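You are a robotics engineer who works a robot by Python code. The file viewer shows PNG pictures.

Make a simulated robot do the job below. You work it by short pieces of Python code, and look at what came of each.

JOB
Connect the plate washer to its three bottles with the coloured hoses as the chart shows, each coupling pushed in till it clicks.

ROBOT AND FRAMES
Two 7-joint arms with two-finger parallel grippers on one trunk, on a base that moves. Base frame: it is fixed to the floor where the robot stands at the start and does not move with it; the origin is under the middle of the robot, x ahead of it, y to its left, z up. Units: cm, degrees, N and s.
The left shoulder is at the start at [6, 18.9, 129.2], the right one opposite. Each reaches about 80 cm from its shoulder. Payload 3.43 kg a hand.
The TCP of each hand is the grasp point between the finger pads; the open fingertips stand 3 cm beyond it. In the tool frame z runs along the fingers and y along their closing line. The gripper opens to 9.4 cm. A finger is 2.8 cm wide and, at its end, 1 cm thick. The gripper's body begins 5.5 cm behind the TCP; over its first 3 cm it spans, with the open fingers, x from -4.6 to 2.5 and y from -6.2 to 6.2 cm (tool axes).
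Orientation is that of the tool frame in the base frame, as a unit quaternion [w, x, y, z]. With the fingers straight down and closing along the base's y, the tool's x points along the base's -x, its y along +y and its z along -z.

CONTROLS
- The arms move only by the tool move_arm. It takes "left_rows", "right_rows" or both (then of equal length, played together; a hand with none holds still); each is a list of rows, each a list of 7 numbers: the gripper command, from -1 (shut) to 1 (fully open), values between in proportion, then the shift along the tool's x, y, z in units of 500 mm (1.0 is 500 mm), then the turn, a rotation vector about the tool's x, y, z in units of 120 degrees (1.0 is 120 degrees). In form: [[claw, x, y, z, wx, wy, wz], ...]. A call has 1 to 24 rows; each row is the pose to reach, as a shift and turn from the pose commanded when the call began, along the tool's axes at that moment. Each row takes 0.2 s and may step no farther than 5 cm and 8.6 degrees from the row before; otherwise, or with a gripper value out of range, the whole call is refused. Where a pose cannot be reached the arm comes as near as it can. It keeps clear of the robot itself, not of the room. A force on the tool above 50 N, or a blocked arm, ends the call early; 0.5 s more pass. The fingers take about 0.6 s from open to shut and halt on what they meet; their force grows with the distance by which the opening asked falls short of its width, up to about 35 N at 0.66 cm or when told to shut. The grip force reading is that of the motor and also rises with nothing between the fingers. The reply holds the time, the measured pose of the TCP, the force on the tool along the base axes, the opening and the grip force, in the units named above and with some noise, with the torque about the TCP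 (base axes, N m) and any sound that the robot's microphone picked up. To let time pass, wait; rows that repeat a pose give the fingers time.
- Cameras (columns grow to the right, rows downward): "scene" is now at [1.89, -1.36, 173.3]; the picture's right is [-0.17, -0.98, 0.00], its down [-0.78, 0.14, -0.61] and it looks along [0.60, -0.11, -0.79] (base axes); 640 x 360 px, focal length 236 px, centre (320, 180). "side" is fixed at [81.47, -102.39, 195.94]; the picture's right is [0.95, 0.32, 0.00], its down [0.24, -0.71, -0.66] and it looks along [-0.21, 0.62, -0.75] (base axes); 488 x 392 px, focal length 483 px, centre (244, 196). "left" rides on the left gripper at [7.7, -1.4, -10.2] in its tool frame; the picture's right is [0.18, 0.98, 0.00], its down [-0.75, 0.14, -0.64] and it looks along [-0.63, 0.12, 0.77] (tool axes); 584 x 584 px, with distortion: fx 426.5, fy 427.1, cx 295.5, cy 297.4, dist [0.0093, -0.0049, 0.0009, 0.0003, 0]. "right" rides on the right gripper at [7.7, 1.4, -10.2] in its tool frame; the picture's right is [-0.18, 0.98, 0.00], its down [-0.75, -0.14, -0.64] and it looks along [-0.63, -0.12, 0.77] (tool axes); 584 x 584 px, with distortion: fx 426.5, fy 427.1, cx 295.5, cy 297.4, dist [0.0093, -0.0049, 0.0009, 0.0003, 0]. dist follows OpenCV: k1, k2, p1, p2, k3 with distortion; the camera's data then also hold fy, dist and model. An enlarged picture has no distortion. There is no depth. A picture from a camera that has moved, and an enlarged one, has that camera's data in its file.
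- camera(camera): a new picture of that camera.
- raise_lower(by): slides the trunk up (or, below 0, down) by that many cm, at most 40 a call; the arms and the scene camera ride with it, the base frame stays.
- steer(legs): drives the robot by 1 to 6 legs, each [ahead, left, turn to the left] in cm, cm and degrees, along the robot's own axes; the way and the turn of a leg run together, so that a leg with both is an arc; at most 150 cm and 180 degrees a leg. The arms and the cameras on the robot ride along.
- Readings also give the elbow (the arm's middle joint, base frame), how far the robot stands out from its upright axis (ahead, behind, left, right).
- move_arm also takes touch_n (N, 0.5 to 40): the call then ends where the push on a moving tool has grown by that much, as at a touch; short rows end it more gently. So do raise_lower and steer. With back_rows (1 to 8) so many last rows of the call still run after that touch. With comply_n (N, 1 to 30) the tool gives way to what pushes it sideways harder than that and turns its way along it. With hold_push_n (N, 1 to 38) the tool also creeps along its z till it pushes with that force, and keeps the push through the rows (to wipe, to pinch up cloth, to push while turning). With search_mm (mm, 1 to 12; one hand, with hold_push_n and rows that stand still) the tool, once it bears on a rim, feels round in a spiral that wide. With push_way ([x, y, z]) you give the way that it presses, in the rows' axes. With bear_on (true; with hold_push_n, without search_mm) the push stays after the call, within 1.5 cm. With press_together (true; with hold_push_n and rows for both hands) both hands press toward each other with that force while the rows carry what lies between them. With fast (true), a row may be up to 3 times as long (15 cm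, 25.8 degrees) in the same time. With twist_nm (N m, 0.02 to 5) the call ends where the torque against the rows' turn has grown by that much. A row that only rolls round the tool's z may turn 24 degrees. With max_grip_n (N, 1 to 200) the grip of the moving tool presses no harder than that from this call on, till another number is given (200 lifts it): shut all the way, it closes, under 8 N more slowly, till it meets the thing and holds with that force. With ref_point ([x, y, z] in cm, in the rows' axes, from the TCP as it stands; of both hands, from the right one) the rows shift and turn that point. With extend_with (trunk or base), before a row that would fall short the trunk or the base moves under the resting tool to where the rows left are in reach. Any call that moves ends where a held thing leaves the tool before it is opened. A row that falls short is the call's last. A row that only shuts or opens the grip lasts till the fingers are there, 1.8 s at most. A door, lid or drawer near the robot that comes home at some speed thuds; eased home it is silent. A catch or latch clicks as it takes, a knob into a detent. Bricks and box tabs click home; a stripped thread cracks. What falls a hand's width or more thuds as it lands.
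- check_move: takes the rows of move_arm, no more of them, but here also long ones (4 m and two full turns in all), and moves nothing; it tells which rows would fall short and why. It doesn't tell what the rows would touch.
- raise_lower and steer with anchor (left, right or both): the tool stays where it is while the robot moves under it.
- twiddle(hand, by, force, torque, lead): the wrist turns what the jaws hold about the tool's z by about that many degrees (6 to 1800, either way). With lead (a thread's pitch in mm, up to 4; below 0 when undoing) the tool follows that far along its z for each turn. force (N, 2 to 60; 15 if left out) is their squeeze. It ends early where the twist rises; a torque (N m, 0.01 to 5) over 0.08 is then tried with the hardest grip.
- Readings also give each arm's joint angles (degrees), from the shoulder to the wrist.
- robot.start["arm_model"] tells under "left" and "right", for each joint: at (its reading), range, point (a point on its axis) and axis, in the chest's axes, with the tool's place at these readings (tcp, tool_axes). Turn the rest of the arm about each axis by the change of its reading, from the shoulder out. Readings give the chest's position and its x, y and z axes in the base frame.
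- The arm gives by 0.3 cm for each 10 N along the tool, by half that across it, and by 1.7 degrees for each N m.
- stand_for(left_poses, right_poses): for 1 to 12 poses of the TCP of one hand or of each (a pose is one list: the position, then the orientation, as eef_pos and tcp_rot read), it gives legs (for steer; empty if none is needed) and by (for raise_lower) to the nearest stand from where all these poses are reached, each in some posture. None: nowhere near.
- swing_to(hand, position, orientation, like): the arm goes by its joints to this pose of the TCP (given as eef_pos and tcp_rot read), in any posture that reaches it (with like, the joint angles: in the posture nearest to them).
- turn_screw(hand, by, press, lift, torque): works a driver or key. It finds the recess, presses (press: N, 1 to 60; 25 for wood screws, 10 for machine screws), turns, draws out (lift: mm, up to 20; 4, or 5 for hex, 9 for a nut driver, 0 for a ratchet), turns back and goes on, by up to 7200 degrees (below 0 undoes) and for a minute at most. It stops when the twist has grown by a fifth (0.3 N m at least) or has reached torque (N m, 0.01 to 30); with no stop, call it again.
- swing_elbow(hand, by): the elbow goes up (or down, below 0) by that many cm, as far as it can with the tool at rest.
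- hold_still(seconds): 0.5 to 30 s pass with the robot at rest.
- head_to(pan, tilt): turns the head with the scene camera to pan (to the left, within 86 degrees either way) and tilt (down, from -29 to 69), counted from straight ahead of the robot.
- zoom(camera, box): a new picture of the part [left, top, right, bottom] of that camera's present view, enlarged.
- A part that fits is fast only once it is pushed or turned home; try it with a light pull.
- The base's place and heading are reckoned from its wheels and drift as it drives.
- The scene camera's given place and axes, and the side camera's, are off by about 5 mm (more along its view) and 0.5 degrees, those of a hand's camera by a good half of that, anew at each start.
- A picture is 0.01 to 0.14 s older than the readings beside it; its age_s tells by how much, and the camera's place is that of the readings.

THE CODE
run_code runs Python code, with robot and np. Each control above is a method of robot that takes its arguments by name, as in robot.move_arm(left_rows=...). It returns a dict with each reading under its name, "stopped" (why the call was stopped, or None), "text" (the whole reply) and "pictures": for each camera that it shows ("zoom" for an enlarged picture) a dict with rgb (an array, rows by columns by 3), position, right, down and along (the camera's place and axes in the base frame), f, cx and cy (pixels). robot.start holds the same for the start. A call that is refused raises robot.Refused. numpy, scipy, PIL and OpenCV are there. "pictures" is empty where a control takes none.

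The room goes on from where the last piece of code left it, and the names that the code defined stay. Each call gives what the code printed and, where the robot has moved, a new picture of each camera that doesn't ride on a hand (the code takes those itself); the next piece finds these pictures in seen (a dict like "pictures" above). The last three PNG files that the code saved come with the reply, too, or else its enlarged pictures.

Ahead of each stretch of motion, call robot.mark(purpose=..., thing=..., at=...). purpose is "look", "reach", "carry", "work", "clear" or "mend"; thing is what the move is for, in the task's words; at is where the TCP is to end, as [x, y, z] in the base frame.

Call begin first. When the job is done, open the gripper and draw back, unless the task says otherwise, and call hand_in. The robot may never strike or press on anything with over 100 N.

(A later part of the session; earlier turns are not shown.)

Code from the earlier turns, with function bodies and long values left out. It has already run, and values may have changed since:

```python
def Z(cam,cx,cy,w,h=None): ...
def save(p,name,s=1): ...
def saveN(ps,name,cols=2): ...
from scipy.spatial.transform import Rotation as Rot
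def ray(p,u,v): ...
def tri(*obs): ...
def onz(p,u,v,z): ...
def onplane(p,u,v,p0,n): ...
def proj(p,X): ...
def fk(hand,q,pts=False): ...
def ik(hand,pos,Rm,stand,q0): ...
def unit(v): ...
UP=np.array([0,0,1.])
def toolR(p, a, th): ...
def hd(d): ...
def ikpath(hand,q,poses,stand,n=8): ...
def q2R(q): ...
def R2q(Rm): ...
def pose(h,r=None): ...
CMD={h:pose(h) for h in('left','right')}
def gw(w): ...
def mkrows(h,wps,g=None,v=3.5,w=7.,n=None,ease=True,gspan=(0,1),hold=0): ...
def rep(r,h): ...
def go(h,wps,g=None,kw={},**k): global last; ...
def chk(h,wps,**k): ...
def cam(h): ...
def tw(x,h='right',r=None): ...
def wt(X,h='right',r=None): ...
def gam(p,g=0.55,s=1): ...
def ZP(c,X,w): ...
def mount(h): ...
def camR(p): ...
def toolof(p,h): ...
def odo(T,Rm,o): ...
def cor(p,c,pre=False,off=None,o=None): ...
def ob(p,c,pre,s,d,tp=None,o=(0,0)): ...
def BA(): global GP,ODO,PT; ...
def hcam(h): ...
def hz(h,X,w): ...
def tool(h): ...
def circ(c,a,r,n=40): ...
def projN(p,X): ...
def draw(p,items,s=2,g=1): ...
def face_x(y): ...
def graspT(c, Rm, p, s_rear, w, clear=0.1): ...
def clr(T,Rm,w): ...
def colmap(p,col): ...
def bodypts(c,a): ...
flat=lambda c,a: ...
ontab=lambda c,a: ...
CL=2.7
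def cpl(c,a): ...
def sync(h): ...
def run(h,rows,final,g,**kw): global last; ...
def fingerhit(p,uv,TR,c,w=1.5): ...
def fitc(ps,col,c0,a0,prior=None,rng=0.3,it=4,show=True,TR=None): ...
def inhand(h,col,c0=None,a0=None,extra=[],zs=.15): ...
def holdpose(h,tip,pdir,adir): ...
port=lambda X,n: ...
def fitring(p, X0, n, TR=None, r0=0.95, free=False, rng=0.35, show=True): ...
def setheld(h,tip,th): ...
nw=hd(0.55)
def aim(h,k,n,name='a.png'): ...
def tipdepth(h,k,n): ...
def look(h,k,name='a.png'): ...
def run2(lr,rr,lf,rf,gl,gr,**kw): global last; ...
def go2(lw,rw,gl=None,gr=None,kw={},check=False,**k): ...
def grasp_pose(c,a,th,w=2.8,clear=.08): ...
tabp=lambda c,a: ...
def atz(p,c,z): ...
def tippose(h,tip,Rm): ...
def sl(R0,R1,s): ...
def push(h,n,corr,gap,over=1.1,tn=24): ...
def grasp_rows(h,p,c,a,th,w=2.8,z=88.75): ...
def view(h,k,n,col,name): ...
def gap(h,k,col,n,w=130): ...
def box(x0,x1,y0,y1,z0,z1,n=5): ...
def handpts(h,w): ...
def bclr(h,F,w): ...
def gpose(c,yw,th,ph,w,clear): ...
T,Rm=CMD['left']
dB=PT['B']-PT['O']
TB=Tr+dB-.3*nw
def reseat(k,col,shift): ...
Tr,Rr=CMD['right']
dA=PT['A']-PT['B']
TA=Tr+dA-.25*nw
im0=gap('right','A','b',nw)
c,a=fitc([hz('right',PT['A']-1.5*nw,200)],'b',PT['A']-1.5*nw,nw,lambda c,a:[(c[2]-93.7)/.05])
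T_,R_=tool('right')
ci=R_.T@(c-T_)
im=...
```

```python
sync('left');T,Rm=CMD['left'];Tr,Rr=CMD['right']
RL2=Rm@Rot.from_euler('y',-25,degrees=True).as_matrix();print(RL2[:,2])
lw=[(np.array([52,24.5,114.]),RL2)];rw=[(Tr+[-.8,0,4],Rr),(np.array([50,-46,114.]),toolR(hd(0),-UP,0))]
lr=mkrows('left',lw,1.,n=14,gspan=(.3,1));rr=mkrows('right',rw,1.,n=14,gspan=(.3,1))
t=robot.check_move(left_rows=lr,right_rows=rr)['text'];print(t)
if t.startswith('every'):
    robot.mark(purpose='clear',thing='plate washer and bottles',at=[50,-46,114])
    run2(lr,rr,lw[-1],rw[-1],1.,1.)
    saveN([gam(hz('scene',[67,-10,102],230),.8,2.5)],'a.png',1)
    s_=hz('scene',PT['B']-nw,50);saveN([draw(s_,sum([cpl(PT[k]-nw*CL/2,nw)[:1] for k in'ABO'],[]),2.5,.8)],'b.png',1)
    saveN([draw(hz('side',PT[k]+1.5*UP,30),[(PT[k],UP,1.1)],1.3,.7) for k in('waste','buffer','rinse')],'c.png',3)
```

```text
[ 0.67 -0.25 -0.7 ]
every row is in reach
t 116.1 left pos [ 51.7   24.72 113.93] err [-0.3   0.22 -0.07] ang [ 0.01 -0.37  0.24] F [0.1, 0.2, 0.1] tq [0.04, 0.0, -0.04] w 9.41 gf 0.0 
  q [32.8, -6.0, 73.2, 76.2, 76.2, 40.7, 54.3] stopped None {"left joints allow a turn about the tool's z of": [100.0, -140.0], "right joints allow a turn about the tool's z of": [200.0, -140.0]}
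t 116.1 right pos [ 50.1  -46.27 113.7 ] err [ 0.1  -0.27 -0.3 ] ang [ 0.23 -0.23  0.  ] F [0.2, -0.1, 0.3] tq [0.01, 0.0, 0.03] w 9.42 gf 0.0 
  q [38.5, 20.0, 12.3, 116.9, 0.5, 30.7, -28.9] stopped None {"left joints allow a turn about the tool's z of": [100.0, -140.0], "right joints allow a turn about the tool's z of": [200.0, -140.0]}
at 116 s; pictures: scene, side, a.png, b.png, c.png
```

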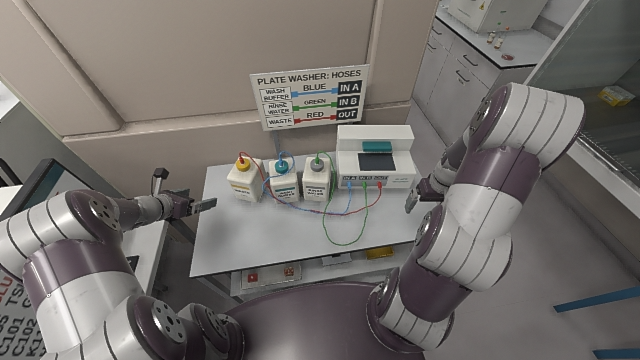

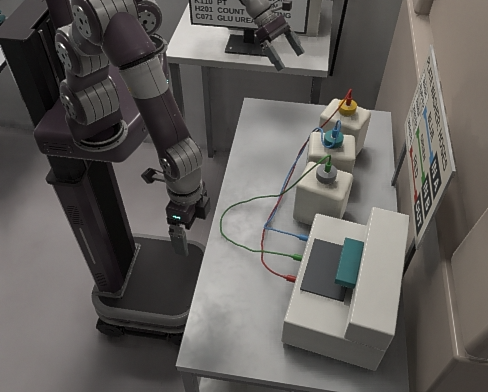

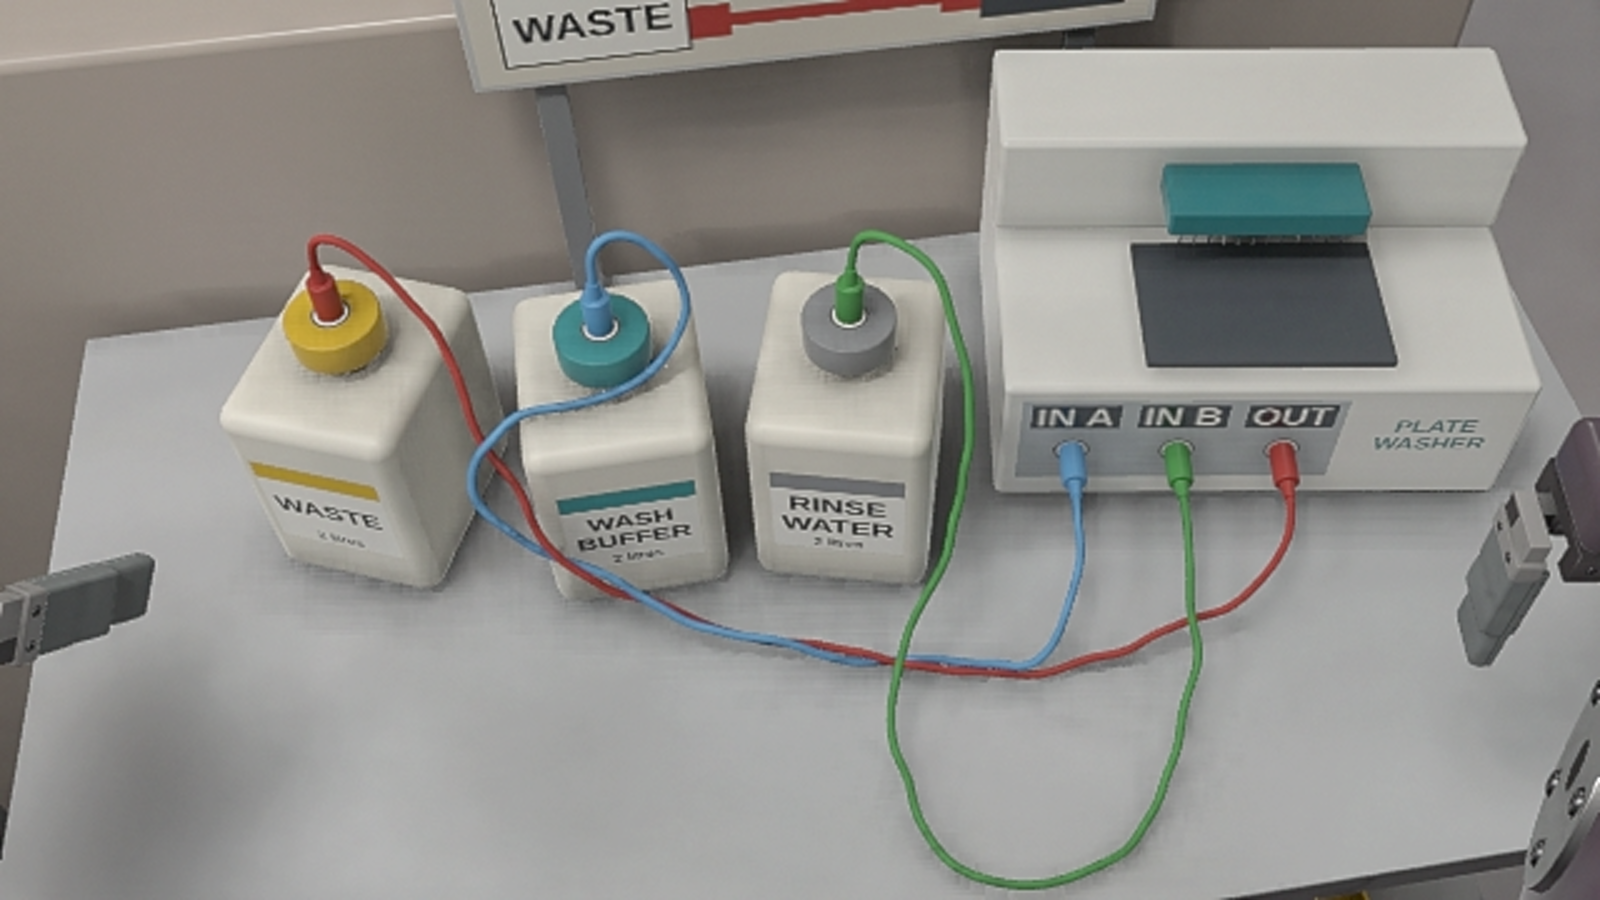

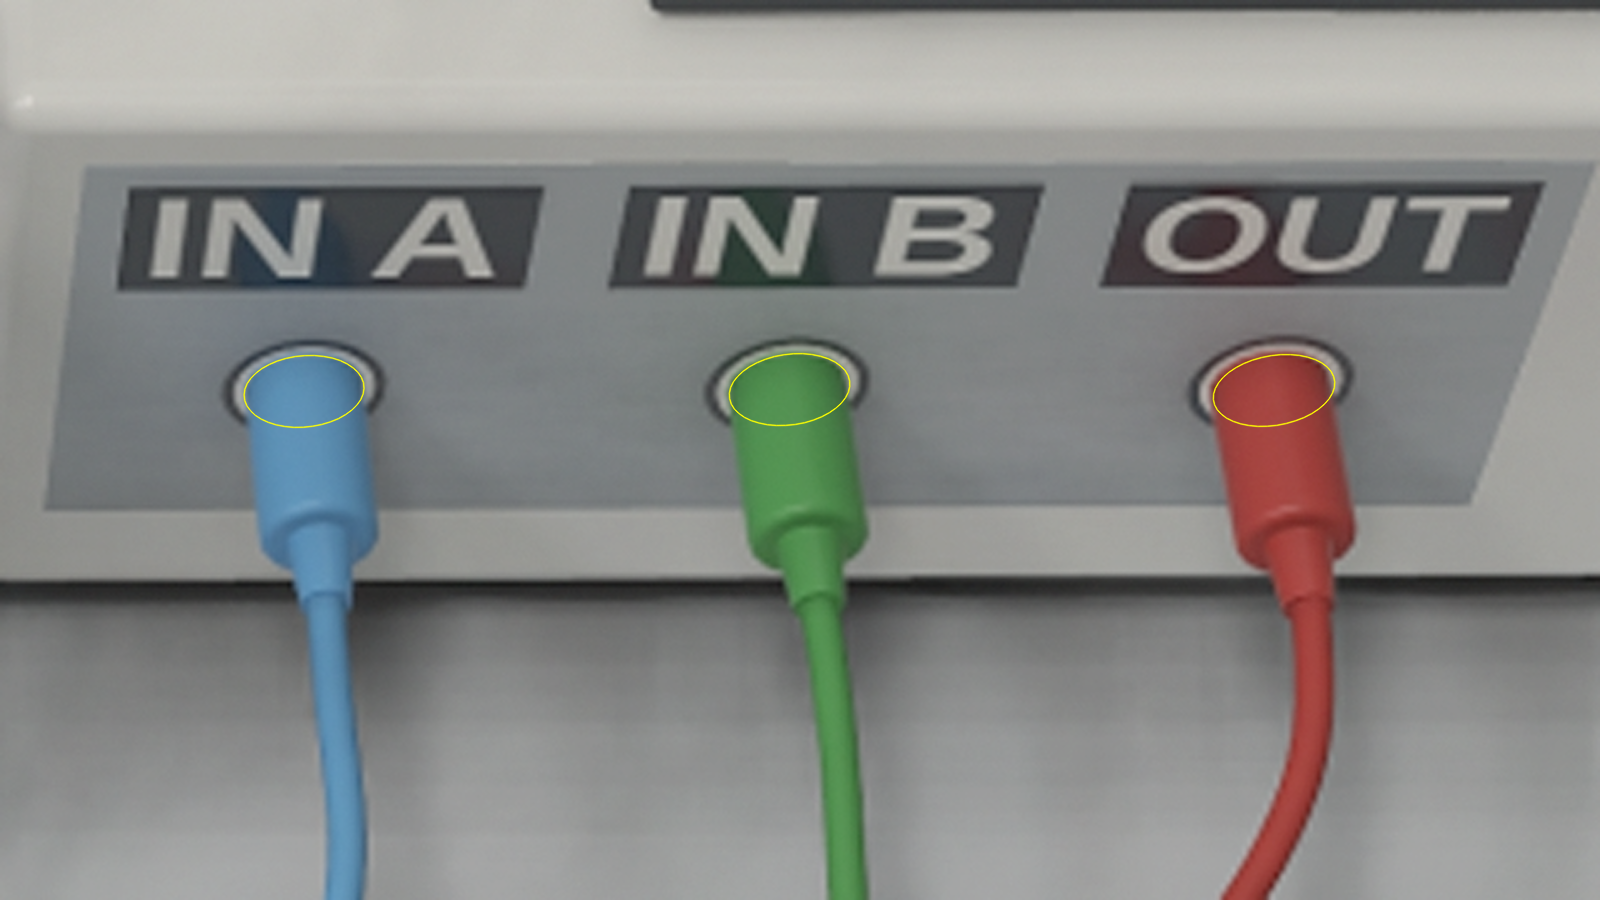

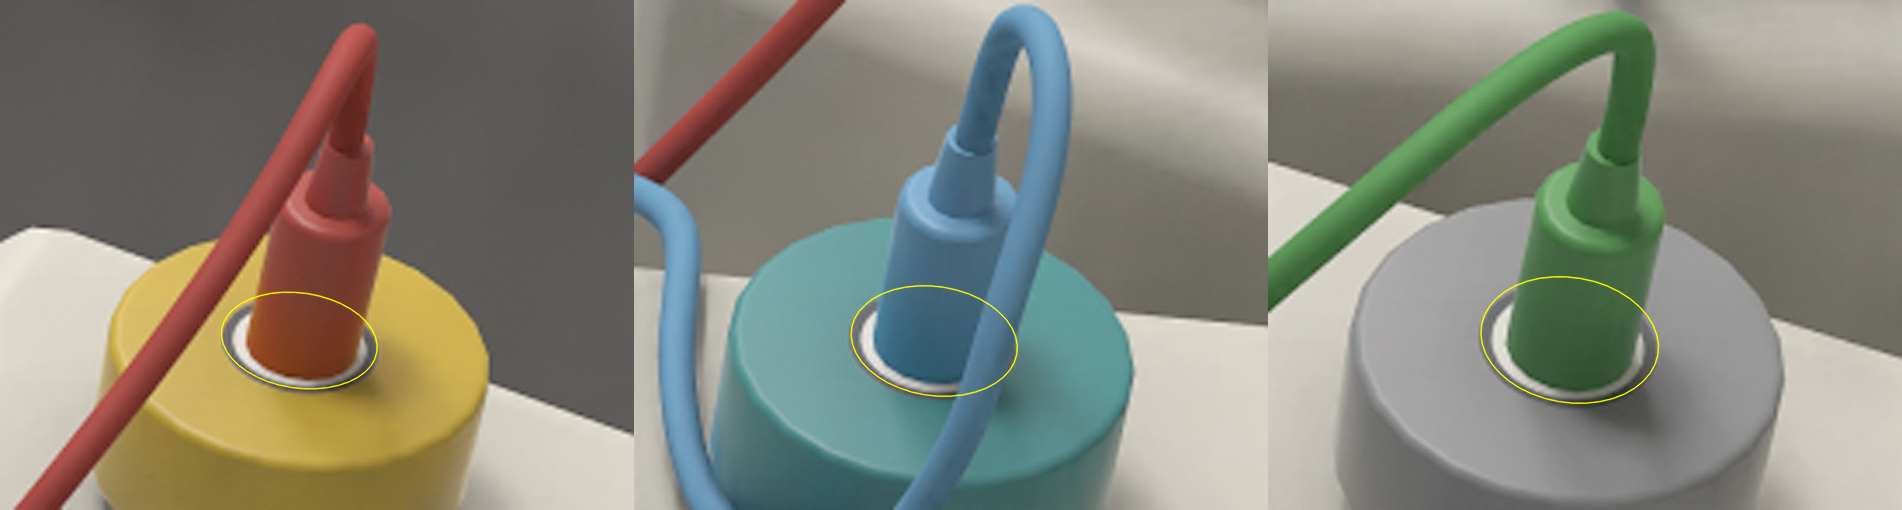

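Request:
hand_in()

```text
Handed in.
```

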